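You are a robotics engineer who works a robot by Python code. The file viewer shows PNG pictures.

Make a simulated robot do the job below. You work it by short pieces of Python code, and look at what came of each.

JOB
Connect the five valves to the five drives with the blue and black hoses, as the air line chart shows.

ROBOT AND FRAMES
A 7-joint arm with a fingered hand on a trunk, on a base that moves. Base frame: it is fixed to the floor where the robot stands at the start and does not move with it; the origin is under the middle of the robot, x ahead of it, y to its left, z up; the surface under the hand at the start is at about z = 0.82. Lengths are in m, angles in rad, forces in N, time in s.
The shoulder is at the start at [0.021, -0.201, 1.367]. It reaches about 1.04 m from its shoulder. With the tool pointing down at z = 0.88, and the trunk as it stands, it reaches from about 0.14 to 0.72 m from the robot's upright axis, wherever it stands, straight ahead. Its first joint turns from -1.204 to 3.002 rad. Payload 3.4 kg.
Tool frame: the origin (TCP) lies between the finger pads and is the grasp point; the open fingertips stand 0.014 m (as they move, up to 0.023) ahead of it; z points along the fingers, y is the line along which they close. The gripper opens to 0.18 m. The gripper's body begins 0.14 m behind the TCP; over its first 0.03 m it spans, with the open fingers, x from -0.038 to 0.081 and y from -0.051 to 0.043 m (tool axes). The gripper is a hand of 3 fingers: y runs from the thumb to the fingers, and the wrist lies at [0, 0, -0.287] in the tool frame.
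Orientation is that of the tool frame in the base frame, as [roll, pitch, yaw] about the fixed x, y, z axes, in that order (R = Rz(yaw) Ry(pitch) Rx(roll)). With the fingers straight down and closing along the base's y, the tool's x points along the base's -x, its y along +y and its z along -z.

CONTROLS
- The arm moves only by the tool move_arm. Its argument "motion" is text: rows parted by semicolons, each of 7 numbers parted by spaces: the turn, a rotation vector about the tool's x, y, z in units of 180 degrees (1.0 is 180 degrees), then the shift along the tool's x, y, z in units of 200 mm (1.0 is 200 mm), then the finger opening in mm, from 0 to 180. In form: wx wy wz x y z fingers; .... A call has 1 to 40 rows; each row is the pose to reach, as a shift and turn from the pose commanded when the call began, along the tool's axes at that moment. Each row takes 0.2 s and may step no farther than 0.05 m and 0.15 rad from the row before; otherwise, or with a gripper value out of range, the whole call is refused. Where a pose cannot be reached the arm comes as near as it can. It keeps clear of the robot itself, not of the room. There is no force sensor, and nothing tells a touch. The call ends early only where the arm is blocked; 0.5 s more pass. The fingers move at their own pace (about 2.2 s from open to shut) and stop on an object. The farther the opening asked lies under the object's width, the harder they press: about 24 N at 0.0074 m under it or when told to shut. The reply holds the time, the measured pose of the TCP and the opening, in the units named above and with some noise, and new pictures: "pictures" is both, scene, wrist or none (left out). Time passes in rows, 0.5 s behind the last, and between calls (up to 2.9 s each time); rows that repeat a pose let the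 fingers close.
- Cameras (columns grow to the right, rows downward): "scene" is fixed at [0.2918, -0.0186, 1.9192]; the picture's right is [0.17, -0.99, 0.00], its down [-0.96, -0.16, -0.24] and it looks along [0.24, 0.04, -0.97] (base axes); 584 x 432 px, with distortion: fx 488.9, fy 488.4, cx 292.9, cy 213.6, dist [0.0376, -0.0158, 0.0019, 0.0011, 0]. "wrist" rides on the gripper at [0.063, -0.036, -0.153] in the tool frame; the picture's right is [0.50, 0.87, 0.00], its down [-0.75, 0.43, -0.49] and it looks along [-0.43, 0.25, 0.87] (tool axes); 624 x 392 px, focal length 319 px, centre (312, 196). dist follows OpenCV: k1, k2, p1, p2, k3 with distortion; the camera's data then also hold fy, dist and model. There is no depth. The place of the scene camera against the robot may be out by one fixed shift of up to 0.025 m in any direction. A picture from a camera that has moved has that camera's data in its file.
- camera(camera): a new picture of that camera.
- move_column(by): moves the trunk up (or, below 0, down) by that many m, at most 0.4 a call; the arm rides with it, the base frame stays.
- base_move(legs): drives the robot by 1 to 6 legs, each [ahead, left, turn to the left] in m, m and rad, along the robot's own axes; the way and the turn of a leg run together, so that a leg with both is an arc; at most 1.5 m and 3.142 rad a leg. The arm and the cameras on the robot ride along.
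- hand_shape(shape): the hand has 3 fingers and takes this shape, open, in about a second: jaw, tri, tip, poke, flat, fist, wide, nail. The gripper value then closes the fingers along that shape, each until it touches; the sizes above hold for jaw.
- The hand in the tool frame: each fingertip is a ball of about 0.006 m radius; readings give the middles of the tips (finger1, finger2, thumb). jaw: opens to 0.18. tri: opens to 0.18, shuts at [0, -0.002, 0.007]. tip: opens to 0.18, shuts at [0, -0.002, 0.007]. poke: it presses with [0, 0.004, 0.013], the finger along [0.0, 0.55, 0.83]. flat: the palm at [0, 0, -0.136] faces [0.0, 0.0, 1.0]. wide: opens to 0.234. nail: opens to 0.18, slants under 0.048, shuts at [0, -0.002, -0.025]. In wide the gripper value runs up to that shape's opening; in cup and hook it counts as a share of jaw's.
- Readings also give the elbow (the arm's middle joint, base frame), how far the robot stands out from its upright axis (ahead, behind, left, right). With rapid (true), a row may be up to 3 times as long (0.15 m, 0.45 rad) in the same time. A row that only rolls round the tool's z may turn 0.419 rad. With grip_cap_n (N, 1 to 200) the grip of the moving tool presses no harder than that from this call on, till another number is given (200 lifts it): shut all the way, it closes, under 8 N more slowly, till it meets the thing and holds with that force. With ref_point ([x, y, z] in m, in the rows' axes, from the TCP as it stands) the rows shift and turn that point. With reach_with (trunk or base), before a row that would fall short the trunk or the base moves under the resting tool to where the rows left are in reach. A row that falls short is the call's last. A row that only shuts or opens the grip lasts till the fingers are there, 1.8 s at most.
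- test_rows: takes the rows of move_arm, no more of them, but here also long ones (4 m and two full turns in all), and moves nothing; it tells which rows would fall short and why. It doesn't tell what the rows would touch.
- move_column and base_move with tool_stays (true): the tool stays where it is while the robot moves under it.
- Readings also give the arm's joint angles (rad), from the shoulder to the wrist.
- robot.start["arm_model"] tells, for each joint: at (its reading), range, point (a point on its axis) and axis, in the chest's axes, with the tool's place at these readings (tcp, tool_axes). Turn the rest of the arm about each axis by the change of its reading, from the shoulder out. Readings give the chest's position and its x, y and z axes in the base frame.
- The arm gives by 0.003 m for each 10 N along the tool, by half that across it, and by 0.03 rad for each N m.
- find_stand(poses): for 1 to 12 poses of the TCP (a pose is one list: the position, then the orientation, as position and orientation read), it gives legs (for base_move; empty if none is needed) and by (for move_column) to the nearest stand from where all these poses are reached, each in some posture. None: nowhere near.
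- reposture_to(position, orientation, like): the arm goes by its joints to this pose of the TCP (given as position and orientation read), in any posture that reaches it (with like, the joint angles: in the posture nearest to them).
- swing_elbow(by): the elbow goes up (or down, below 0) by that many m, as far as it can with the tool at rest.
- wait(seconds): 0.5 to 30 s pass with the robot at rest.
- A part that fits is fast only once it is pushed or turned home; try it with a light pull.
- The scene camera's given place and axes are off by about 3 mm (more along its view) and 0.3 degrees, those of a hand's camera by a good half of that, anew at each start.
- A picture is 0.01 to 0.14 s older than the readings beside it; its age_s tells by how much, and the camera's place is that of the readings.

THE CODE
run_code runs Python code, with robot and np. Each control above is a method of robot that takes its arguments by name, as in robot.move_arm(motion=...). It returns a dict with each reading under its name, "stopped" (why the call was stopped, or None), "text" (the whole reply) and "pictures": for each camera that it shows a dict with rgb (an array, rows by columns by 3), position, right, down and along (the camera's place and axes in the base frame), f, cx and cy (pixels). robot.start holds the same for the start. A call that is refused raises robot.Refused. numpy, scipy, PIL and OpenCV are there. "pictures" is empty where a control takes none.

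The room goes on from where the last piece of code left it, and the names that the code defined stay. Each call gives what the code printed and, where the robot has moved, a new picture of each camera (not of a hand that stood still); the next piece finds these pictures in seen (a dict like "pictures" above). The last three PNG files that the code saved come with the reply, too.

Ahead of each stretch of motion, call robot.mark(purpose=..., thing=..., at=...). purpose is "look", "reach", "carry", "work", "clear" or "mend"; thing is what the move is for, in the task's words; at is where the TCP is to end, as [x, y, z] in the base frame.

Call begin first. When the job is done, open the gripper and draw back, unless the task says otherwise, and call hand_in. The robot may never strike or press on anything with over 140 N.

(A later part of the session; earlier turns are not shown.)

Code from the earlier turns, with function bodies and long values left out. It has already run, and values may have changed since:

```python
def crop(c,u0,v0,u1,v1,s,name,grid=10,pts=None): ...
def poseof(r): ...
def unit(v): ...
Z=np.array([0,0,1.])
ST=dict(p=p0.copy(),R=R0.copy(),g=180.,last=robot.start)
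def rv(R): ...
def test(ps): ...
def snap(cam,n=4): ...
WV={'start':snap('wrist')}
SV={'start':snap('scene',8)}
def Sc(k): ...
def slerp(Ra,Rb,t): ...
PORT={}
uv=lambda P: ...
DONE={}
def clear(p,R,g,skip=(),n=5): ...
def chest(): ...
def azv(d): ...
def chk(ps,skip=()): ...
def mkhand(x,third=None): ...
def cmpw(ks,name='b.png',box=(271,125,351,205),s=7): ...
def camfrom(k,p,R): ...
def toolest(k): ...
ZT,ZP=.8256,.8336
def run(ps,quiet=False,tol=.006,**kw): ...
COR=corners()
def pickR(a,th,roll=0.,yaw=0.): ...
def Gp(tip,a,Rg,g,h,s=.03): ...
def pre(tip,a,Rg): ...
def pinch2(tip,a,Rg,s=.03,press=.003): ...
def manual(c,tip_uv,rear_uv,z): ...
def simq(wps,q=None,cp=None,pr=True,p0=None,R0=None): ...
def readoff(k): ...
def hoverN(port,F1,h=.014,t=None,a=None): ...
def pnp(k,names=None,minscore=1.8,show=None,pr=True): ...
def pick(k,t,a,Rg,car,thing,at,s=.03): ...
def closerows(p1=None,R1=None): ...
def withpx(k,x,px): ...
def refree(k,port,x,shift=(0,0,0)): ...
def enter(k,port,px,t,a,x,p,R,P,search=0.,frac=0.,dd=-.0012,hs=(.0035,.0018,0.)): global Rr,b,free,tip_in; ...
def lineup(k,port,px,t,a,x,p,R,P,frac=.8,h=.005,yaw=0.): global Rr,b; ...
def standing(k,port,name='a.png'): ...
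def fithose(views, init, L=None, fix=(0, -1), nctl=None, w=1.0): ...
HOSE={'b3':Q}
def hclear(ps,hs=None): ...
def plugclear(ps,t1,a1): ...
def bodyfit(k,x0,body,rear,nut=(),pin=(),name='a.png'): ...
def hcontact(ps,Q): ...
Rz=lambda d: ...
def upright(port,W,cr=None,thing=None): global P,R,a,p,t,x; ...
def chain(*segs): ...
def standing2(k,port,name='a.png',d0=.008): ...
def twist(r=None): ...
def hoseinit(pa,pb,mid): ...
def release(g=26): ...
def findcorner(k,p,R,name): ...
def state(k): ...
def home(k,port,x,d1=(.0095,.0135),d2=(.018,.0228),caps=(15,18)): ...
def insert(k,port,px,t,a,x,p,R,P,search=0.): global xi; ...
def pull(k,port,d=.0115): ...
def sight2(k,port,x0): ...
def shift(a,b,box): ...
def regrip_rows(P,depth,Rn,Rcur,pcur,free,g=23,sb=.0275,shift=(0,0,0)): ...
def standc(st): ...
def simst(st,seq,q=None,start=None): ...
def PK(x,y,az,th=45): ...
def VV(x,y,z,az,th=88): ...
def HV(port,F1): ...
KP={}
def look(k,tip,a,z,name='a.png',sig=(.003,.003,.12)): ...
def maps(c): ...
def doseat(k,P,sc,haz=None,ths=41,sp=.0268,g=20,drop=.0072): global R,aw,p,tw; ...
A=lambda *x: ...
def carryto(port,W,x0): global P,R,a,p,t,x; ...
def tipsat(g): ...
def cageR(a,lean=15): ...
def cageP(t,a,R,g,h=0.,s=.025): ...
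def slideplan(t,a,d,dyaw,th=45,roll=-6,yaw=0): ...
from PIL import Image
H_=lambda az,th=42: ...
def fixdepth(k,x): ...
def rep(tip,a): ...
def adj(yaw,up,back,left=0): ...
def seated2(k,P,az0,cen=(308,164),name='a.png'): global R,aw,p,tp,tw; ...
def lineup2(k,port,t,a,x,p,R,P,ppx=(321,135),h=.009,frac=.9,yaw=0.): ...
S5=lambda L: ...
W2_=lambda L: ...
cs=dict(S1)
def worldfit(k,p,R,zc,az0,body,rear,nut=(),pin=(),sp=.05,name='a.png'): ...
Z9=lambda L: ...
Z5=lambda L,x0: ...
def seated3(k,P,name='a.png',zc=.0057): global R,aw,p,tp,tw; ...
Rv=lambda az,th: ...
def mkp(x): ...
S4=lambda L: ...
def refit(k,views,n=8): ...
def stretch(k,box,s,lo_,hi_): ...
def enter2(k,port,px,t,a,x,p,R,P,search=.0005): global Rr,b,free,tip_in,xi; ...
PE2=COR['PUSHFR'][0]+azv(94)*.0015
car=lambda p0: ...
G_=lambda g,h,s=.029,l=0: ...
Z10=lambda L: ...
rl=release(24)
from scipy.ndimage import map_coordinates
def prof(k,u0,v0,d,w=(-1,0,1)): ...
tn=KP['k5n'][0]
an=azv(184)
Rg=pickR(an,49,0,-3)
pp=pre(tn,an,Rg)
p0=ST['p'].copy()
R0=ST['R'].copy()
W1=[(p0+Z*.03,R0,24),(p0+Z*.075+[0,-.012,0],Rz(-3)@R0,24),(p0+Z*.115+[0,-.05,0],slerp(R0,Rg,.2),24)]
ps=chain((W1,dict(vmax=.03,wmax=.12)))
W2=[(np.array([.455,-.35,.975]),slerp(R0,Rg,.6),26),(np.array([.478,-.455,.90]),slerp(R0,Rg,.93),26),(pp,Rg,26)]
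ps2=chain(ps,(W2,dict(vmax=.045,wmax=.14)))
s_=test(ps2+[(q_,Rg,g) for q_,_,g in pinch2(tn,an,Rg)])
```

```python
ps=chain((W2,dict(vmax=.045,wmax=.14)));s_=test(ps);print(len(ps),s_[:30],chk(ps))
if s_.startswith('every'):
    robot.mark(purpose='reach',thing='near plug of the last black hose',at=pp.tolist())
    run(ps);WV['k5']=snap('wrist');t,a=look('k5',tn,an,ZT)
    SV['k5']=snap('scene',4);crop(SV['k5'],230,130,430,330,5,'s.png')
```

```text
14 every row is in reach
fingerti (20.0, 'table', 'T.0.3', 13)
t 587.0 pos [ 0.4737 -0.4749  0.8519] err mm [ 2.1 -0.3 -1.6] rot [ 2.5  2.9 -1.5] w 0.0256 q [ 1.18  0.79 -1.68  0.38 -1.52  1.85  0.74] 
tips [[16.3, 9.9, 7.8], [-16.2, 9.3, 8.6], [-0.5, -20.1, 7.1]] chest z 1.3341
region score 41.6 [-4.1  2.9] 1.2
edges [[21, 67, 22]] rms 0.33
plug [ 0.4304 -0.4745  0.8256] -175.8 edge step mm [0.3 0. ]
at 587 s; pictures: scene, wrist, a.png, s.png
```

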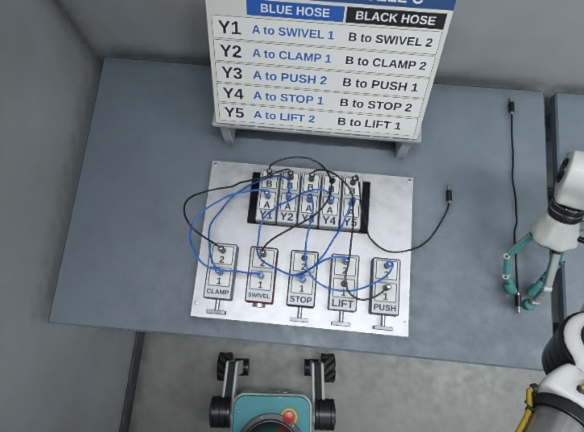

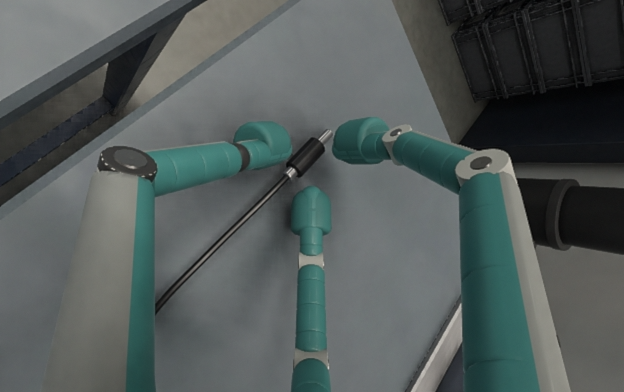

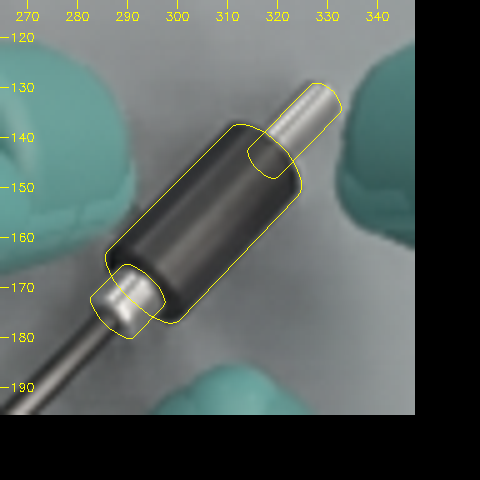

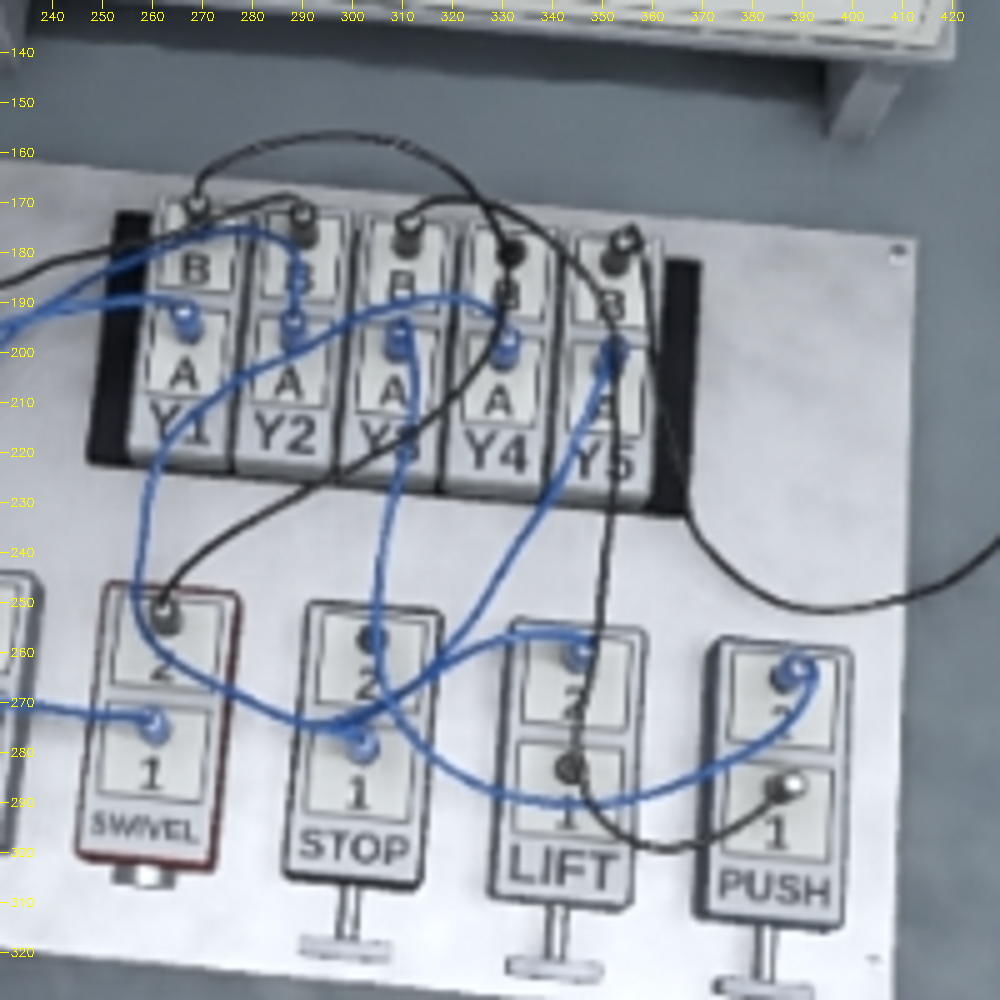

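```python
KP['k5n']=(t,a)
S5b=lambda L:np.array([(230+X/5-.5,130+Y/5-.5) for X,Y in L])
pm,Rm,_=pnp('m9',minscore=1.5);c9=camfrom('m9',pm,Rm);pm,Rm,_=pnp('m8',minscore=1.5);c8=camfrom('m8',pm,Rm);pm,Rm,_=pnp('rp1',minscore=1.5);cr1=camfrom('rp1',pm,Rm)
init=hoseinit('Y3B','PUSH1',[(.65,-.045,.96),(.60,-.09,.98),(.53,-.10,.99),(.46,-.10,.98),(.405,-.125,.95)])
HOSE['k3']=fithose([(cs,S5b([(790,790),(750,820),(700,847),(660,850),(615,828),(588,790),(580,745),(590,690),(603,600),(612,500),(616,400),(612,320),(590,280),(550,235),(500,205),(455,198),(425,205)])),(c9,W2_([(0,115),(100,172),(200,230),(290,292)])),(cr1,np.array([(0,5),(50,50),(100,98),(150,143),(200,187),(225,200),(255,206),(285,203.)]))],init,L=.42);print(np.round(HOSE['k3'][::14],3).tolist())
refit('b4',[(cs,S5b([(412,360),(414,410),(398,480),(383,560),(378,640),(388,700),(420,755),(480,793),(560,806),(640,798),(720,772),(780,735),(812,695)])),(c9,W2_([(420,160),(432,200),(450,235),(447,280),(375,385),(320,408),(175,415),(80,400),(0,365)]))])
refit('k2',[(cs,S5b([(200,185),(240,152),(330,133),(410,148),(470,190),(500,235),(508,290),(495,345),(460,395),(400,440),(320,480),(240,525),(185,565)])),(c8,W2_([(585,390),(548,340),(545,235),(575,190),(630,152),(700,142),(780,152),(860,180),(940,215),(1005,245)]))])
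print(np.round(HOSE['b5'][::12],3).tolist())
```

```text
rings [] res None vs cmd [ 1.2 -0.3  0.7] [ 3.9  1.5 -1.9]
rings [] res None vs cmd [0.7 0.5 1.9] [ 4.3 -0.5  0.5]
rings ['STOP2'] res 0.1 vs cmd [0.5 0.3 0.9] [ 2.1 -0.  -0. ]
len 0.523 cost 65.8
[[0.644, 0.006, 0.907], [0.652, -0.033, 0.92], [0.636, -0.061, 0.929], [0.606, -0.079, 0.934], [0.57, -0.091, 0.933], [0.536, -0.096, 0.924], [0.505, -0.097, 0.911], [0.475, -0.095, 0.896], [0.447, -0.097, 0.88], [0.424, -0.113, 0.865], [0.407, -0.135, 0.853], [0.4, -0.136, 0.846], [0.401, -0.11, 0.846], [0.403, -0.092, 0.853], [0.404, -0.103, 0.865], [0.406, -0.133, 0.878], [0.414, -0.166, 0.891], [0.432, -0.184, 0.899]]
len 0.414 cost 14.2
b4 [[0.596, 0.002, 0.907], [0.568, -0.007, 0.926], [0.535, -0.008, 0.937], [0.501, -0.007, 0.937], [0.468, -0.007, 0.925], [0.44, -0.017, 0.909], [0.418, -0.038, 0.899], [0.407, -0.069, 0.896], [0.41, -0.102, 0.901], [0.421, -0.134, 0.915], [0.436, -0.162, 0.932], [0.456, -0.179, 0.931]]
len 0.417 cost 9.7
k2 [[0.637, 0.097, 0.907], [0.662, 0.074, 0.916], [0.672, 0.041, 0.921], [0.667, 0.005, 0.926], [0.647, -0.024, 0.932], [0.618, -0.039, 0.939], [0.586, -0.037, 0.947], [0.557, -0.023, 0.955], [0.531, 0.001, 0.961], [0.508, 0.028, 0.962], [0.489, 0.054, 0.953], [0.473, 0.073, 0.932]]
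[[0.603, -0.089, 0.907], [0.595, -0.088, 0.933], [0.576, -0.083, 0.938], [0.55, -0.076, 0.931], [0.523, -0.066, 0.917], [0.499, -0.056, 0.905], [0.482, -0.044, 0.899], [0.468, -0.031, 0.895], [0.454, -0.013, 0.887], [0.44, 0.005, 0.877], [0.429, 0.013, 0.873], [0.427, 0.006, 0.883], [0.431, -0.009, 0.899], [0.44, -0.023, 0.916], [0.451, -0.033, 0.928], [0.461, -0.046, 0.936], [0.468, -0.065, 0.939], [0.473, -0.084, 0.937], [0.476, -0.099, 0.93], [0.476, -0.104, 0.917]]
at 587 s; pictures: none, as the robot has not moved
```

```python
init=[PORT['Y3B']+Z*.029,(.655,-.03,.925),(.62,-.075,.94),(.56,-.095,.94),(.50,-.098,.93),(.44,-.098,.92),(.40,-.115,.915),(.405,-.16,.91),PORT['PUSH1']+Z*.029]
HOSE['k3']=fithose([(cs,S5b([(790,790),(750,820),(700,847),(660,850),(615,828),(588,790),(580,745),(590,690),(603,600),(612,500),(616,400),(612,320),(590,280),(550,235),(500,205),(455,198),(425,205)])),(c9,W2_([(0,115),(100,172),(200,230),(290,292)]))],init,L=.41);print(np.round(HOSE['k3'][::14],3).tolist())
tg,ag=mkhand(np.array([0,0,.005,-.02,.22]))
for port,rng in(('Y4B',(120,127,150,157,165,208,215,236,243)),('STOP2',range(170,330,15)),('LIFT1',range(170,330,15))):
  print(port)
  for F1 in rng:
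    ph,Ri=hoverN(port,F1,.012,tg,ag);pe=ph-Z*.026
    print(F1,[c_ for c_ in clear(pe,Ri,10,skip=('f'+port,'valves',port[:-1]),n=2)],[(h[0],float(h[1]),h[3]) for h in hclear([(pe,Ri,10)]) if h[1]<6])
```

```text
len 0.414 cost 8.1
[[0.644, 0.006, 0.907], [0.651, -0.013, 0.924], [0.647, -0.034, 0.934], [0.636, -0.056, 0.938], [0.618, -0.073, 0.939], [0.597, -0.085, 0.937], [0.575, -0.09, 0.933], [0.551, -0.093, 0.927], [0.528, -0.096, 0.92], [0.505, -0.097, 0.913], [0.482, -0.098, 0.906], [0.457, -0.098, 0.901], [0.432, -0.099, 0.896], [0.412, -0.107, 0.893], [0.401, -0.123, 0.892], [0.401, -0.145, 0.892], [0.411, -0.167, 0.894], [0.432, -0.184, 0.899]]
Y4B
120 [(6.5, 'plugY3B', 'F1.0.8'), (11.9, 'chart', 'F2.1.7')] [('k3', -6.5, 'T.1.3')]
127 [(8.7, 'plugY3A', 'F1.1.3'), (11.1, 'plugY3B', 'F1.0.8')] [('b3', 3.1, 'F1.1.8'), ('k3', -5.6, 'T.1.3')]
150 [(1.3, 'plugY5B', 'T.1.0'), (7.4, 'plugY3A', 'F1.1.2')] [('b3', -1.7, 'F1.1.8')]
157 [(0.3, 'plugY5B', 'T.1.0'), (7.3, 'plugY4A', 'F1.1.0')] [('b3', 3.3, 'F1.1.8'), ('k2', 3.1, 'F2.1.2')]
165 [(0.2, 'plugY5B', 'T.1.0'), (1.3, 'plugY4A', 'F1.1.0')] [('b3', 3.8, 'F1.1.3'), ('k2', -2.0, 'F2.1.2')]
208 [(1.9, 'plugY3B', 'F2.1.0'), (5.8, 'plugY4A', 'F1.1.0')] [('b5', 5.5, 'F1.1.8'), ('k3', -2.8, 'F2.1.0')]
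215 [(2.2, 'plugY3B', 'F2.1.0'), (8.3, 'plugY5A', 'F1.1.3')] [('b5', 2.0, 'F1.1.8'), ('k3', -2.4, 'F1.1.7')]
236 [(6.6, 'plugY5A', 'F1.1.2'), (10.1, 'plugY3B', 'F2.0.8')] [('k3', 2.3, 'F1.1.7')]
243 [(9.1, 'plugY5B', 'F1.0.8'), (9.8, 'chart', 'T.1.8')] []
STOP2
170 [(-2.5, 'plugSTOP1', 'F1.1.0'), (17.5, 'fSTOP1', 'F1.0.5')] [('b3', -1.2, 'F1.1.3'), ('b5', -4.5, 'F1.0.8'), ('k2', 2.5, 'F2.2.0')]
185 [(-8.5, 'plugSTOP1', 'F1.1.0'), (17.1, 'fSTOP1', 'F1.0.5')] [('b3', -6.5, 'F1.1.2'), ('b4', 4.3, 'F1.1.0'), ('b5', -5.8, 'F1.0.8')]
200 [(-0.2, 'plugSTOP1', 'F1.1.0'), (17.8, 'fSTOP1', 'F1.0.5')] [('b3', 4.9, 'F1.1.2'), ('b4', -4.8, 'F1.1.0'), ('b5', -4.0, 'F1.0.2')]
215 [(10.4, 'plugSTOP1', 'F1.0.8'), (20.8, 'fSTOP1', 'F1.0.5')] [('b4', -0.7, 'F1.1.0'), ('b5', -3.0, 'F1.0.2')]
230 [(20.0, 'plugSTOP1', 'F1.0.7'), (25.5, 'fSTOP1', 'F1.0.3')] [('b5', -1.6, 'F1.0.3')]
245 [(22.6, 'plugSTOP1', 'F2.0.8'), (30.1, 'fSTOP1', 'F1.0.2')] [('b4', -3.7, 'T.1.5'), ('b5', -1.7, 'F1.0.3')]
260 [(14.5, 'plugSTOP1', 'F2.1.0'), (25.0, 'plugLIFT2', 'F1.1.5')] [('b3', 1.3, 'F2.1.3'), ('b4', -5.3, 'T.1.5'), ('b5', -1.6, 'F1.0.5'), ('k2', 2.1, 'T.2.0')]
275 [(6.6, 'plugSTOP1', 'F2.1.0'), (22.8, 'plugLIFT2', 'F1.1.5')] [('b3', -0.9, 'F2.1.3'), ('b4', 5.4, 'T.1.5'), ('b5', -5.6, 'F1.1.8'), ('k2', -4.7, 'T.2.0')]
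290 [(2.8, 'plugSTOP1', 'F2.1.0'), (25.1, 'fSTOP1', 'F2.0.3')] [('b3', 0.1, 'F2.1.2'), ('b4', 1.8, 'F2.0.8'), ('b5', -7.5, 'F1.1.0'), ('k2', -7.1, 'T.2.0')]
305 [(3.0, 'plugSTOP1', 'F2.1.0'), (24.9, 'fSTOP1', 'F2.0.3')] [('b3', 4.6, 'F2.1.0'), ('b4', -5.2, 'F2.0.8'), ('b5', -5.3, 'F2.0.8'), ('k2', -7.6, 'T.2.0')]
320 [(8.1, 'plugSTOP1', 'F2.1.0'), (25.6, 'fSTOP1', 'F2.0.2')] [('b4', -4.4, 'F2.0.8'), ('b5', -6.9, 'F2.0.2'), ('k2', -2.9, 'T.2.0')]
LIFT1
170 [(23.5, 'plugLIFT2', 'F2.0.7'), (29.4, 'fLIFT2', 'F2.0.0')] [('b4', 2.3, 'T.1.2')]
185 [(29.1, 'plugLIFT2', 'T.0.3'), (31.2, 'fLIFT2', 'T.0.0')] [('b4', 4.7, 'F1.0.5'), ('k3', 3.2, 'F1.0.3')]
200 [(22.7, 'plugLIFT2', 'T.0.7'), (29.0, 'fLIFT2', 'T.0.0')] [('k3', -1.4, 'F1.0.5')]
215 [(14.6, 'plugLIFT2', 'T.0.8'), (26.5, 'fLIFT2', 'T.0.2')] [('k3', -6.2, 'F1.0.7')]
230 [(6.3, 'plugLIFT2', 'T.1.0'), (24.9, 'fLIFT2', 'T.0.3')] [('b4', 1.9, 'F2.0.7'), ('b5', 4.8, 'T.1.2'), ('k3', -3.5, 'F1.0.8')]
245 [(1.2, 'plugLIFT2', 'T.1.0'), (24.2, 'fLIFT2', 'T.0.3')] [('b4', -3.0, 'F2.0.5'), ('b5', -1.7, 'T.1.3'), ('k3', -5.9, 'T.0.7')]
260 [(1.2, 'plugLIFT2', 'T.1.0'), (24.4, 'fLIFT2', 'T.0.3')] [('b4', -7.3, 'F2.0.5'), ('b5', -5.2, 'T.1.5'), ('k3', -2.2, 'T.0.7')]
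275 [(6.2, 'plugLIFT2', 'T.1.0'), (22.8, 'plugPUSH1', 'F1.1.5')] [('b4', -9.4, 'F1.1.7'), ('b5', -4.9, 'T.1.5'), ('k3', 3.0, 'T.0.5')]
290 [(14.9, 'plugLIFT2', 'T.1.0'), (26.8, 'plugPUSH1', 'F1.1.5')] [('b4', -4.4, 'F2.0.5'), ('b5', -2.8, 'T.1.7'), ('k3', 2.6, 'F2.0.3')]
305 [(23.4, 'plugLIFT2', 'T.0.8'), (29.4, 'fLIFT2', 'F1.0.3')] [('b4', -3.1, 'F2.0.5'), ('b5', 1.1, 'T.1.7'), ('k3', -1.3, 'F2.0.3')]
320 [(18.3, 'plugLIFT2', 'F1.0.8'), (24.7, 'fLIFT2', 'F1.0.5')] [('b4', -2.4, 'F2.0.5'), ('k3', -6.1, 'F2.0.3')]
at 587 s; pictures: none, as the robot has not moved
```

```python
t,a=KP['k5n'];Rg=pickR(a,47,0,-3)
aS=azv(150);RS=pickR(aS,41);pS=Gp(PE2+aS*.0235+Z*.0053,aS,RS,16,0)
car=lambda p0:[(p0+[.008,.018,.045],H_(174,46),11),(np.array([.49,-.36,.91]),H_(162,43),11),(np.array([.51,-.26,.905]),H_(153,41),11),(pS+Z*.012,RS,11)]
robot.mark(purpose='reach',thing='near plug of the last black hose',at=pinch2(t,a,Rg,s=.029)[-1][0].tolist())
out=pick('k5',t,a,Rg,car,'black plug to Y4 B',pS,s=.029)
```

```text
18 every row is in reach (14.2, 'plugPUSH2', 'F1.0.0', 8)
t 588.6 pos [ 0.4613 -0.4724  0.8364] err mm [2.3 0.  2.6] rot [-4.3  4.4 -2.9] w 0.0171 q [ 1.14  0.75 -1.69  0.31 -1.52  1.85  0.7 ] 
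tips [[7.9, 5.2, 5.4], [-9.6, 6.9, 5.5], [-0.2, -12.1, 6.3]] chest z 1.3333
score 24.8 edges [[0, 23, 22]] rms 0.62
centre [-4.5 -2.3  9.3] tip [14.1  8.4 25.7] a [0.6888 0.3955 0.6075] theta 52.6 ball dist [11.9, 10.9, 10.8] s [17.9, 29.2, 29.8] pinch above axis 2.4
t 592.3 pos [ 0.5054 -0.2101  0.8914] err mm [1.  1.4 1.8] rot [1.4 3.  2.8] w 0.0113 q [ 1.14  0.68 -1.53  0.61 -1.12  1.89  1.6 ] 
tips [[9.9, 5.3, 6.5], [-9.5, 6.2, 7.6], [0.5, -12.6, 7.1]] chest z 1.3338
score 24.9 edges [[3, 30, 14]] rms 0.64
centre [-6.4 -4.1  5. ] tip [12.4  5.3 22. ] a [0.6947 0.3468 0.6301] theta 50.9 ball dist [10.7, 10.6, 10.7] s [11.5, 23.9, 23.8] pinch above axis -0.6
rings [] res None vs cmd [0.2 1.4 1.6] [1.5 2.  3.4]
at 592 s; pictures: scene, wrist, b.png
```

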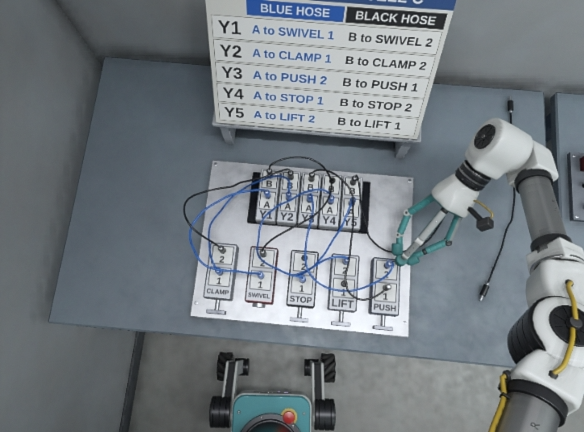

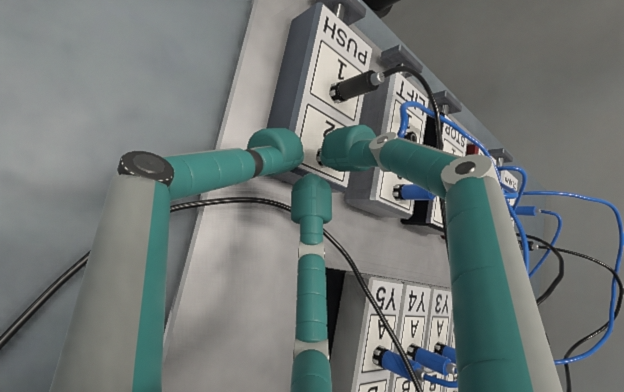

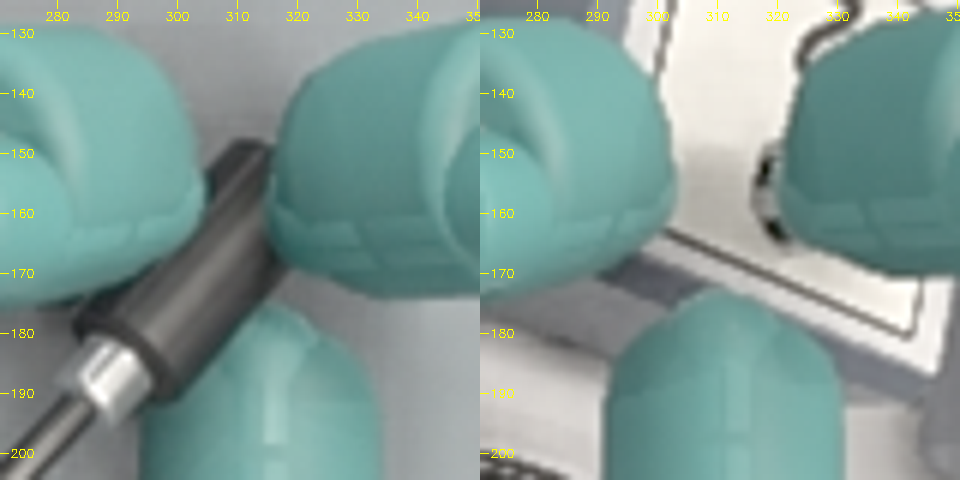

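```python
SV['d5']=snap('scene',6);crop(SV['d5'],460,260,520,320,12,'s.png');cmpw(['gk5','gk3','gk4','gb1'],s=4)
for k_ in('gk5','gk3','gk4'): print(k_,WV[k_]['tips'].round(4).tolist(),readoff(k_).round(4))
```

```text
gk5 [[0.0079, 0.0052, 0.0054], [-0.0096, 0.0069, 0.0055], [-0.0002, -0.0121, 0.0063]] [0.002  0.0005 0.0021]
gk3 [[0.007, 0.0041, 0.0055], [-0.0098, 0.0073, 0.0065], [-0.0002, -0.0124, 0.0059]] [0.0012 0.0002 0.002 ]
gk4 [[0.0063, 0.0038, 0.0048], [-0.0103, 0.0068, 0.0071], [0.0002, -0.0127, 0.0058]] [0.0012 0.0018 0.001 ]
at 592 s; pictures: s.png, b.png
```

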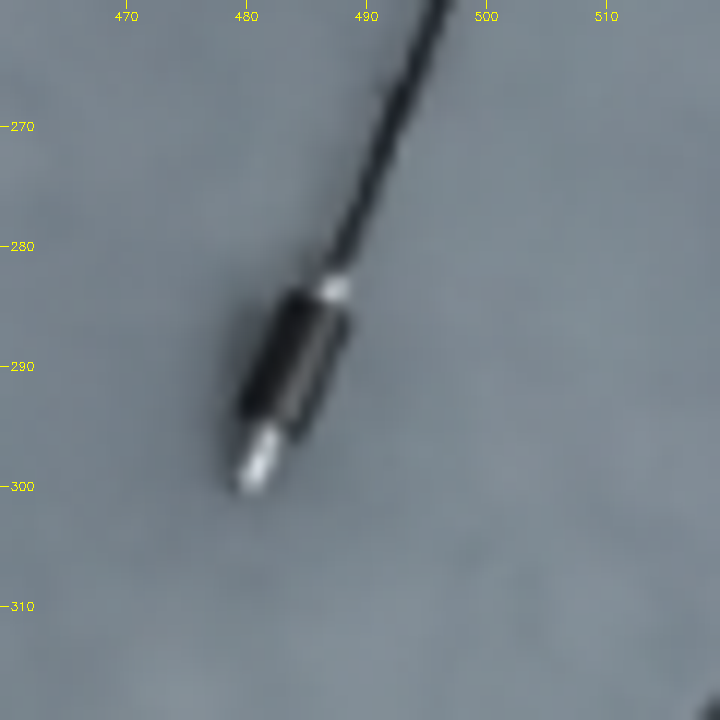

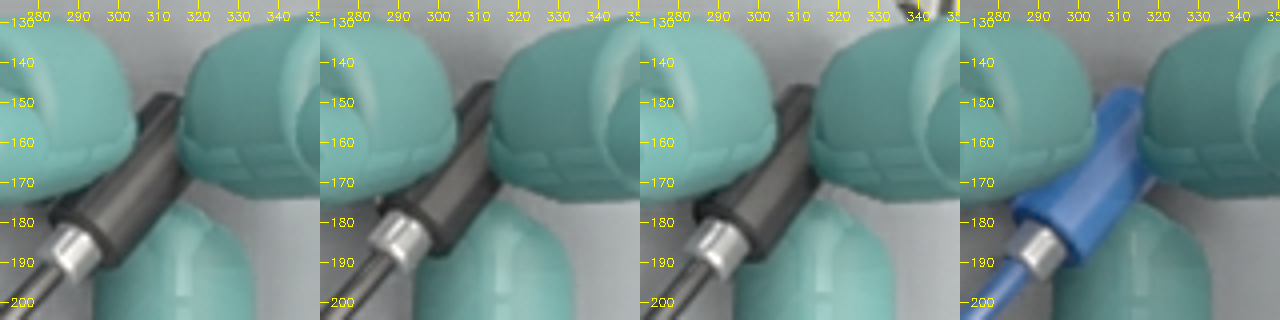

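```python
tn,an=manual(Sc('d5'),(480.2,300.6),(487.6,282.2),ZT);print(tn,np.degrees(np.arctan2(an[1],an[0])))
Rg=pickR(an,43,0,-3);pp=pre(tn,an,Rg);p0=ST['p'].copy();R0=ST['R'].copy()
W=[(p0+[.003,-.03,.015],R0,22),(pp+[.004,.035,.035],slerp(R0,Rg,.8),26),(pp,Rg,26)]
ps=chain((W,dict(vmax=.04,wmax=.13)));s_=test(ps);print(len(ps),s_[:30],chk(ps))
if s_.startswith('every'):
    robot.mark(purpose='mend',thing='near plug of the last black hose',at=pp.tolist())
    run(ps);WV['k5b']=snap('wrist');t,a=look('k5b',tn,an,ZT)
```

```text
[ 0.4456 -0.3958  0.8256] 162.6651834220869
7 would fall short: row 6, 7 (ro (18.9, 'table', 'T.0.3', 6)
at 592 s; pictures: scene, wrist
```

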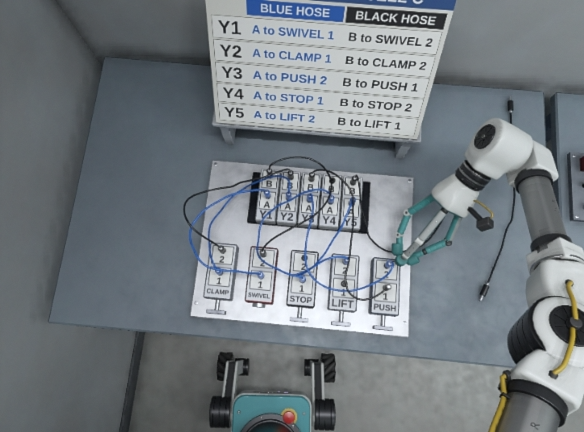

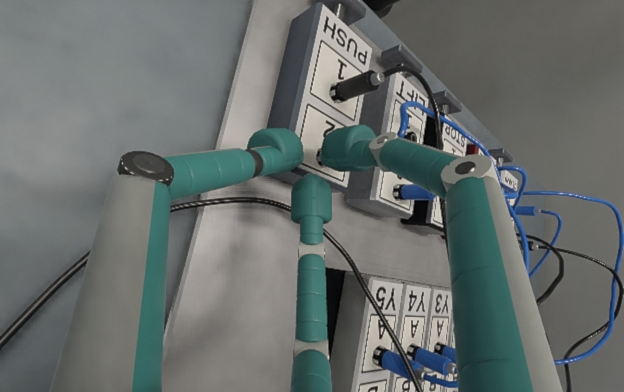

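```python
print(s_); simq([(pp,Rg,26),(pinch2(tn,an,Rg)[-1][0],Rg,11)])
```

```text
would fall short: row 6, 7 (row 6: joint 3, 4, 6 at its end (1 is at the shoulder); short by 0.018 m and 0.017 rad; the last pose is in reach with the trunk moved by -0.15 m; with reach_with the robot looks for a place from which the rows are in reach)
fingertips at the last pose, as now bent (base frame): [[0.472, -0.402, 0.858], [0.486, -0.397, 0.845], [0.479, -0.416, 0.845]]
[ 1.11  0.6  -1.99  0.03 -1.01  2.01  0.86] err 0.101 elbow [ 0.36 -0.34  1.17]
[ 1.08  0.61 -2.06  0.03 -0.92  1.97  0.87] err 0.079 elbow [ 0.35 -0.34  1.16]
at 592 s; pictures: none, as the robot has not moved
```

```python
cp_,cR=chest();dz=.06
simq([(pp,Rg,26),(pinch2(tn,an,Rg)[-1][0],Rg,11)],cp=cp_-Z*dz)
W=[(p0+[.003,-.03,.015],R0,22),(pp+Z*(dz+.004),Rg,26)]
ps=chain((W,dict(vmax=.04,wmax=.13)));s_=test(ps);print(len(ps),s_[:230],chk(ps))
if s_.startswith('every'):
    robot.mark(purpose='mend',thing='near plug of the last black hose',at=pp.tolist())
    r0=run(ps);r=robot.move_column(by=-dz);print(r['text']);ST['last']=r
```

```text
[ 1.25  0.71 -2.01  0.19 -1.03  2.01  0.96] err 0.029 elbow [ 0.36 -0.37  1.16]
[ 1.22  0.72 -2.02  0.22 -1.    1.99  0.97] err 0.0 elbow [ 0.35 -0.38  1.15]
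7 every row is in reach
fingertips at the last pose, as now bent (base frame): [[0.472, -0.402, 0.922], [0.486, -0.397, 0.909], [0.479, -0.416, 0.909]] (23.4, 'PUSH', 'F2.0.0', 0)
t 595.2 pos [ 0.4823 -0.4044  0.9181] err mm [-0.2  2.9  0.4] rot [ 0.6 -0.7 -0.3] w 0.0251 q [ 1.28  0.79 -1.91  0.37 -1.11  2.    1.07] 
tips [[16.3, 9.8, 7.4], [-14.9, 8.8, 7.2], [-0.2, -19.2, 6.0]] chest z 1.332
clock: 596.6
position: [0.4835, -0.4066, 0.8583]
orientation: [2.649, -0.685, -2.794]
width: 0.0251
shape: jaw
fingertips: [[0.0163, 0.0098, 0.0074], [-0.0149, 0.0088, 0.0072], [-0.0002, -0.0192, 0.006]]
joint angles: [1.297, 0.812, -1.883, 0.4, -1.126, 1.997, 1.082]
elbow: [0.3458, -0.4028, 1.1815]
trunk travel left (down, up): [-0.378, 0.164]
robot x, y, heading: [-0.0116, 0.0067, 0.143]
stands out: [0.68, 0.281, 0.264, 0.694]
chest position: [-0.0007, 0.0029, 1.2742]
chest axes: [[0.9898, 0.1406, -0.0246], [-0.1405, 0.9901, 0.006], [0.0252, -0.0024, 0.9997]]
at 597 s; pictures: scene, wrist
```

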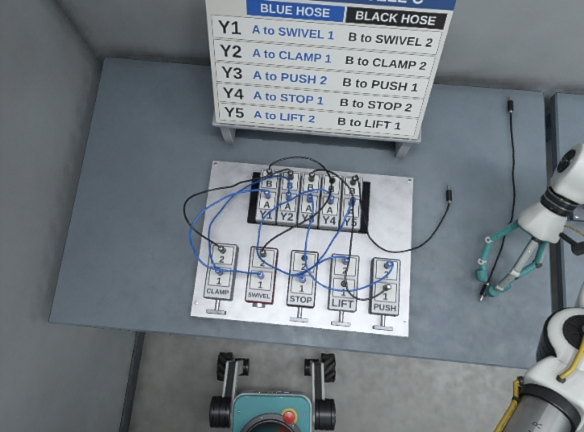

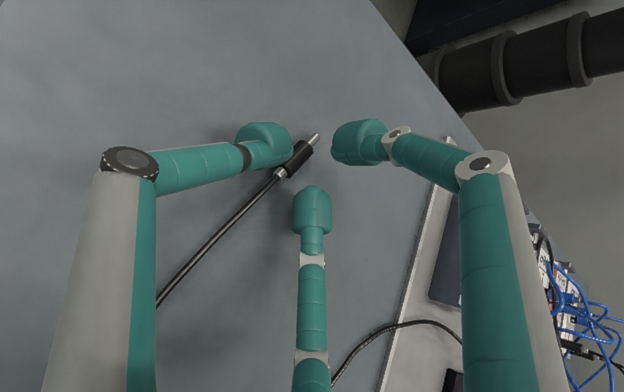

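```python
ST['p']=ST['p']-Z*dz;pm,Rm=poseof(r);print(np.round((pm-ST['p'])*1e3,1),np.round(rv(Rm@ST['R'].T)*1e3,1))
WV['k5b']=snap('wrist',6);print(readoff('k5b'),np.round(rv(toolest('k5b')[1]@ST['R'].T)*1e3,1));t,a=look('k5b',tn,an,ZT)
```

```text
[1.  0.7 0.6] [ 0.6 -0.7 -0.3]
[0.0009 0.0004 0.0004] [ 0.5  0.  -0.5]
region score 47.3 [-1.9  2.4] 1.1
edges [[19, 46, 24]] rms 0.4
plug [ 0.4441 -0.3935  0.8256] 161.7 edge step mm [ 0.3 -0.5]
at 597 s; pictures: a.png
```

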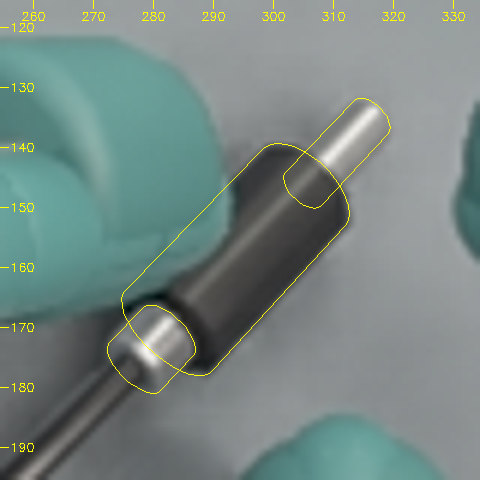

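```python
Rg=pickR(a,44,0,-2)
car=lambda p0:[(p0+[0,.012,.045],H_(158,44),11),(np.array([.49,-.31,.908]),H_(154,43),11),(np.array([.508,-.25,.905]),H_(151,42),11),(pS+Z*.012,RS,11)]
robot.mark(purpose='reach',thing='near plug of the last black hose',at=pinch2(t,a,Rg,s=.029)[-1][0].tolist())
out=pick('k5b',t,a,Rg,car,'black plug to Y4 B',pS,s=.029)
```

```text
16 every row is in reach (14.2, 'plugPUSH2', 'F1.0.0', 6)
t 598.3 pos [ 0.4706 -0.4016  0.8346] err mm [-1.2  1.1  2. ] rot [0.5 0.7 0.2] w 0.0168 q [ 1.26  0.85 -1.86  0.5  -1.12  1.92  1.13] 
tips [[7.4, 4.3, 5.2], [-10.9, 8.1, 6.4], [0.8, -11.0, 6.5]] chest z 1.2734
score 23.2 edges [[0, 19, 23]] rms 0.66
centre [-5.1 -1.5  9.2] tip [12.5  9.4 26.5] a [0.6524 0.4043 0.641 ] theta 50.1 ball dist [11.9, 11.5, 11.3] s [19.0, 28.6, 28.7] pinch above axis 2.1
t 601.5 pos [ 0.5048 -0.2113  0.8904] err mm [0.4 0.2 0.8] rot [ 4.6 -1.4  0.9] w 0.0126 q [ 1.31  0.78 -1.72  0.81 -0.95  1.86  1.7 ] 
tips [[7.0, 4.8, 5.4], [-10.7, 7.2, 8.0], [-0.7, -11.4, 6.6]] chest z 1.275
score 53.2 edges [[0, 36, 29]] rms 0.32
centre [-6.9 -2.8  8.6] tip [11.1  6.8 26.3] a [0.6666 0.3578 0.6539] theta 49.1 ball dist [12.8, 10.7, 10.7] s [17.1, 26.4, 27.3] pinch above axis 1.9
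rings [] res None vs cmd [-0.3  0.1  0.2] [ 3.5 -1.   0.7]
at 602 s; pictures: scene, wrist, b.png
```

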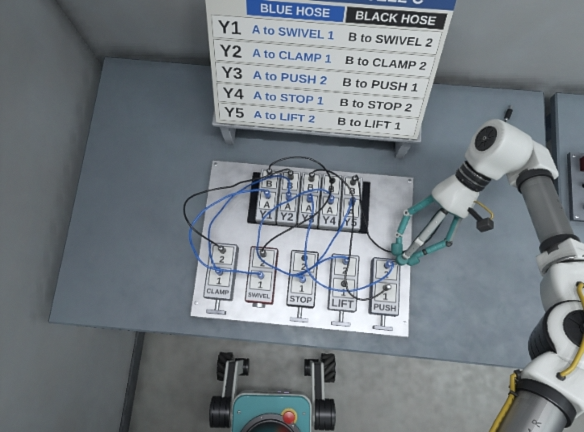

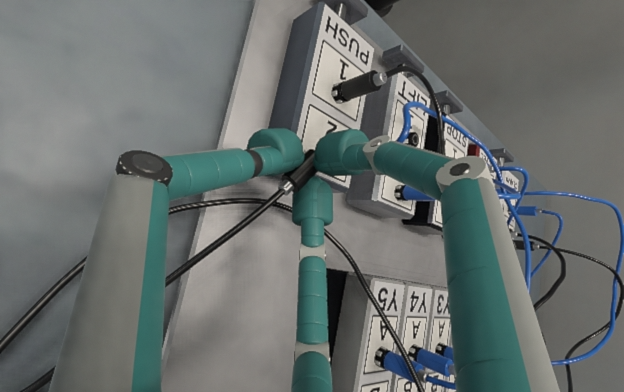

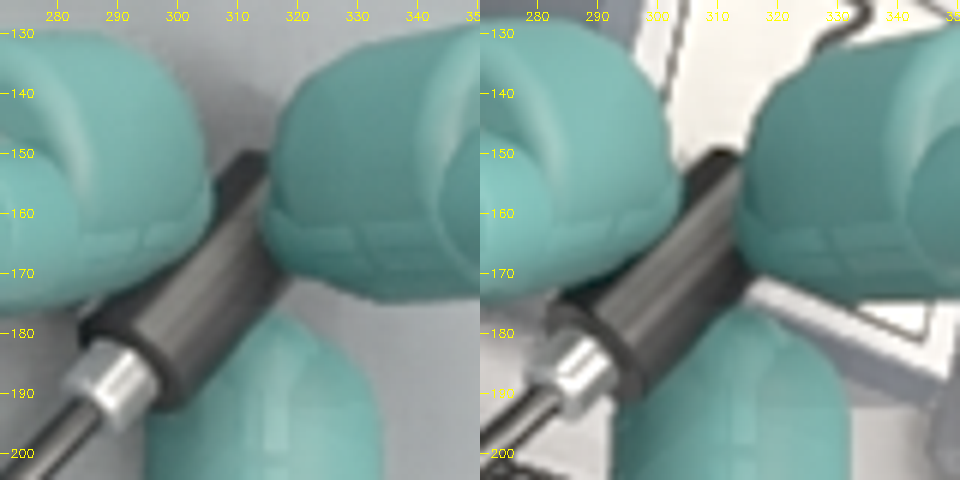

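```python
tipT,aT,xh,p,R=out;tipT,aT,xh=fixdepth('ak5b',xh)
ok=doseat('k5b',PE2,.0225,haz=149,sp=.0275,drop=.0075)
if ok:
    P=PE2;Image.open('a.png').save('c.png');tp=p+WV['sk5b']['tips']@R.T;print('balls uv rel corner',np.round((uv(tp)-uv(COR['PUSHFR'][0]))*1e3,1));cmpw(['sk5b','sk3','sk4f'],s=5)
```

```text
depth -1.4 dist [11.6, 11.2, 10.0] s [16.6, 25.8, 26.7]
hand az 149 plug [-0.86  0.49  0.14] pinch s 26.2 back 0.3
every row is in reach [(6.3, 'PUSH', 'F2.0.0'), (11.1, 'plugPUSH2', 'F1.0.0'), (11.5, 'fPUSH2', 'F1.0.0')]
t 603.1 pos [ 0.5062 -0.2098  0.8726] err mm [3.1 1.5 2.6] rot [ 3.7  0.7 -0.7] w 0.0199 q [ 1.28  0.77 -1.72  0.78 -0.95  1.84  1.69] 
tips [[10.4, 7.0, 6.0], [-13.1, 7.6, 6.7], [0.0, -16.2, 7.5]] chest z 1.275
rings [] res None vs cmd [3.2 1.8 2. ] [ 3.5  1.1 -0. ]
score 33.4 az 148.6 hand az 149.0 pitch 0.6 support s,left [22.9  3.7] balls s,left,up [[17.7, 0.0, 9.7], [30.4, -12.3, -5.8], [30.4, 14.9, -6.7]]
balls uv rel corner [[ -1.9   7.4  15.5]
 [ 15.4  10.1  -0.1]
 [ -0.4 -12.   -1. ]]
at 603 s; pictures: scene, wrist, a.png, c.png, b.png
```

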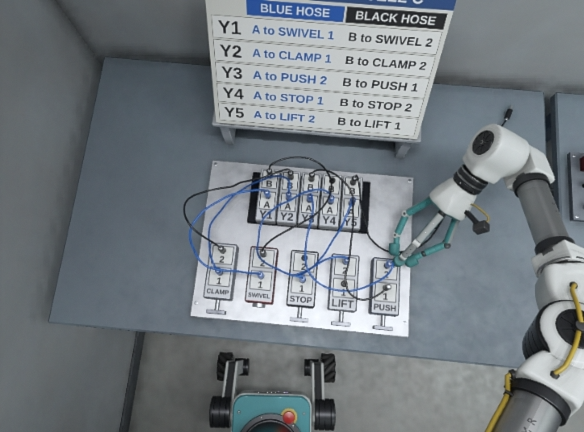

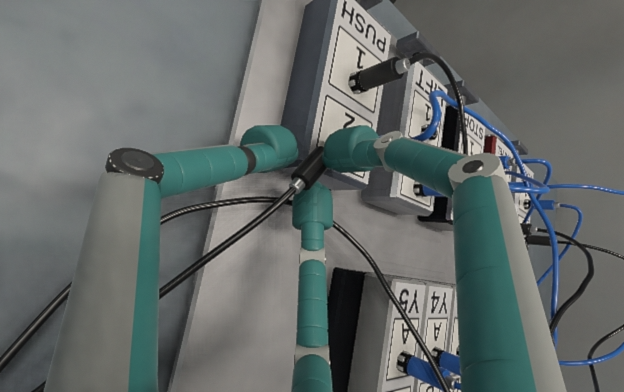

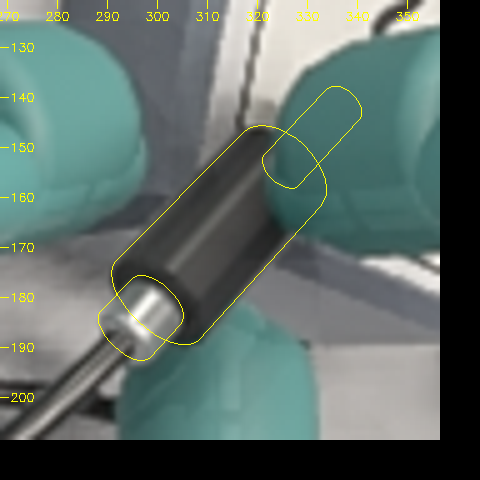

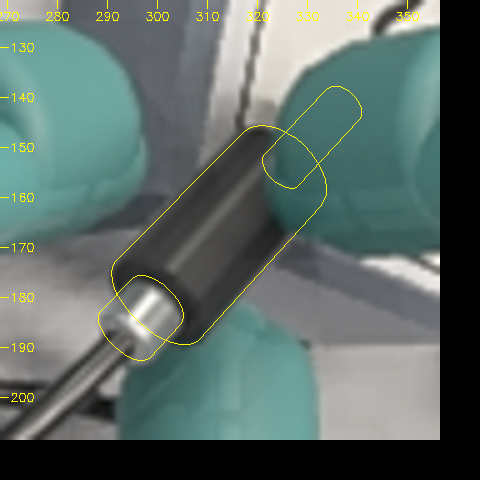

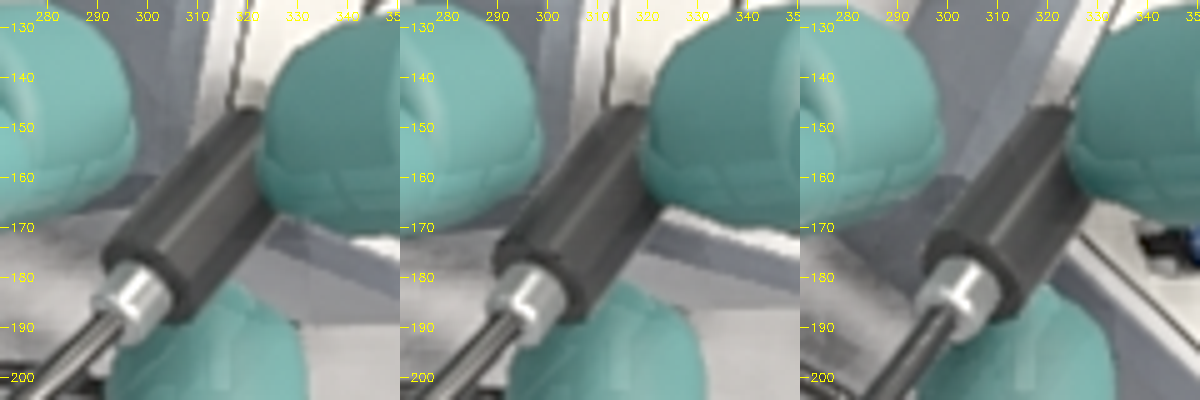

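```python
p0=ST['p'].copy();R0=ST['R'].copy();lf=np.cross(Z,azv(149))
tg,ag=mkhand(np.array([0,0,.005,-.01,.27]));ph,Ri=hoverN('Y4B',243,.017,tg,ag);off=np.array([.011,-.010,0]);ph=ph+off
cr=closerows(p0-lf*.0006,R0)[1:];p1,R1=cr[-1][:2]
W=[(p1+[.005,-.012,.025],R1,0),(np.array([.46,-.255,.95]),slerp(R1,Ri,.15),0),(np.array([.355,-.255,.965]),slerp(R1,Ri,.35),0),(np.array([.47,-.165,.995]),slerp(R1,Ri,.62),0),(np.array([.60,-.085,1.0]),slerp(R1,Ri,.92),0),(ph+[.003,-.002,.068],Ri,0),(ph+[.003,-.002,.035],Ri,0),(ph,Ri,0)]
ps=chain(cr,(W,dict(vmax=.035,wmax=.12)));T_=np.array([q+R_@tg for q,R_,g in ps]);print(test(ps+[(ph-off-Z*.04,Ri,0)])[:200],hclear(ps[4:]),[clear(*q,n=1)[0] for q in ps[-8:]])
for k_,Q in HOSE.items():
    D=np.linalg.norm(T_[:,None]-Q[None],axis=2);print(k_,round(D.min()*1e3),np.unravel_index(D.argmin(),D.shape)[0],end='; ')
```

```text
every row is in reach
fingertips at the last pose, as now bent (base frame): [[0.642, -0.051, 0.88], [0.64, -0.027, 0.883], [0.664, -0.039, 0.883]] [('b3', np.float64(24.3), 20, 'F2.1.2', [0.602, -0.027, 0.947]), ('b2', np.float64(76.5), 20, 'F2.1.0', [0.613, 0.051, 0.925]), ('b1', np.float64(127.6), 20, 'F2.1.0', [0.589, 0.095, 0.911]), ('b4', np.float64(28.5), 0, 'F1.0.2', [0.478, -0.182, 0.905]), ('b5', np.float64(32.0), 20, 'F1.1.0', [0.601, -0.089, 0.923]), ('k2', np.float64(-0.3), 20, 'F2.0.7', [0.637, -0.031, 0.934]), ('k3', np.float64(-6.6), 20, 'F2.0.5', [0.646, -0.037, 0.935])] [(89.6, 'plugY5A', 'T.0.0'), (76.0, 'plugY5A', 'T.0.0'), (72.2, 'plugY5A', 'F1.0.0'), (71.7, 'chart', 'T.1.0'), (46.1, 'chart', 'T.1.0'), (26.1, 'chart', 'T.1.0'), (14.0, 'chart', 'T.1.0'), (11.0, 'plugY5B', 'F1.0.5')]
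b3 51 20; b2 113 23; b1 159 24; b4 28 4; b5 31 19; k2 30 22; k3 20 22;
at 603 s; pictures: scene, wrist
```

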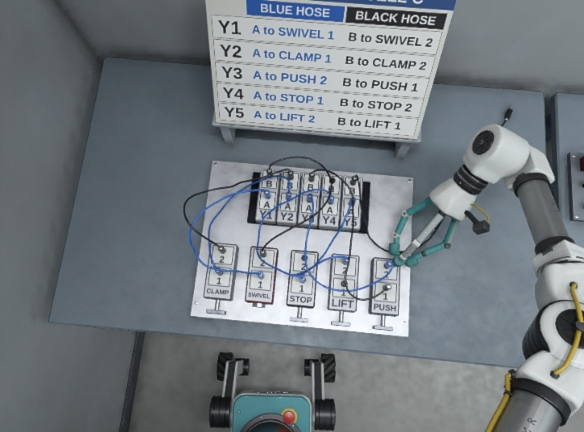

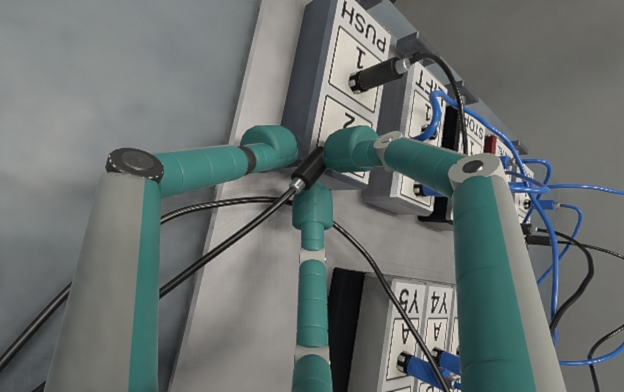

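```python
upright('Y4B',W,cr=cr,thing='black plug to Y4 B')
```

```text
25 every row is in reach
 (11.0, 'plugY5B', 'F1.0.5', 20) [0.88, 0.901, 0.917, 0.928, 0.932, 0.936, 0.939, 0.944, 0.95, 0.956, 0.961, 0.963, 0.964, 0.964, 0.965, 0.965, 0.964, 0.958, 0.931, 0.905, 0.893]
t 605.1 pos [ 0.5054 -0.2094  0.8841] err mm [1.9 1.4 1.1] rot [-0.3 -3.   0.2] w 0.0142 q [ 1.3   0.79 -1.72  0.81 -0.95  1.84  1.71] 
tips [[11.1, 6.4, 6.0], [-7.6, 3.9, 5.6], [0.8, -9.9, 5.4]] chest z 1.275
closed [ 0.0018  0.0004  0.0054 -0.001   0.4318] 29.3 0.0142
t 610.6 pos [ 0.6606 -0.0513  0.9265] err mm [ 3.2  0.1 -0.8] rot [ 2.9 -1.7 -3.4] w 0.0156 q [ 1.45  0.73 -1.53  1.3  -1.54  1.24  0.64] 
tips [[9.5, 5.7, 5.9], [-7.6, 3.9, 5.6], [0.8, -9.9, 4.9]] chest z 1.2734
h n [11, 33, 25, 14] res [0.1, 0.11, -0.04, 0.2] rms 0.71 tip [ 7.9  4.1 31.6] a [0.231 0.132 0.964] th 15.4 ball [9.0, 9.7, 10.3] s [24.2, 28.7, 29.3]
score 21.4 tip px [323.4 142.5]
rings [] res None vs cmd [ 2.6  0.3 -0.2] [ 4.  -0.6 -3.8]
ring points 0
tip-port [ 13.  -10.9  15.7] axis [-0.007  0.009 -1.   ] port px [335.2 153.6]
at 611 s; pictures: scene, wrist, a.png, b.png
```

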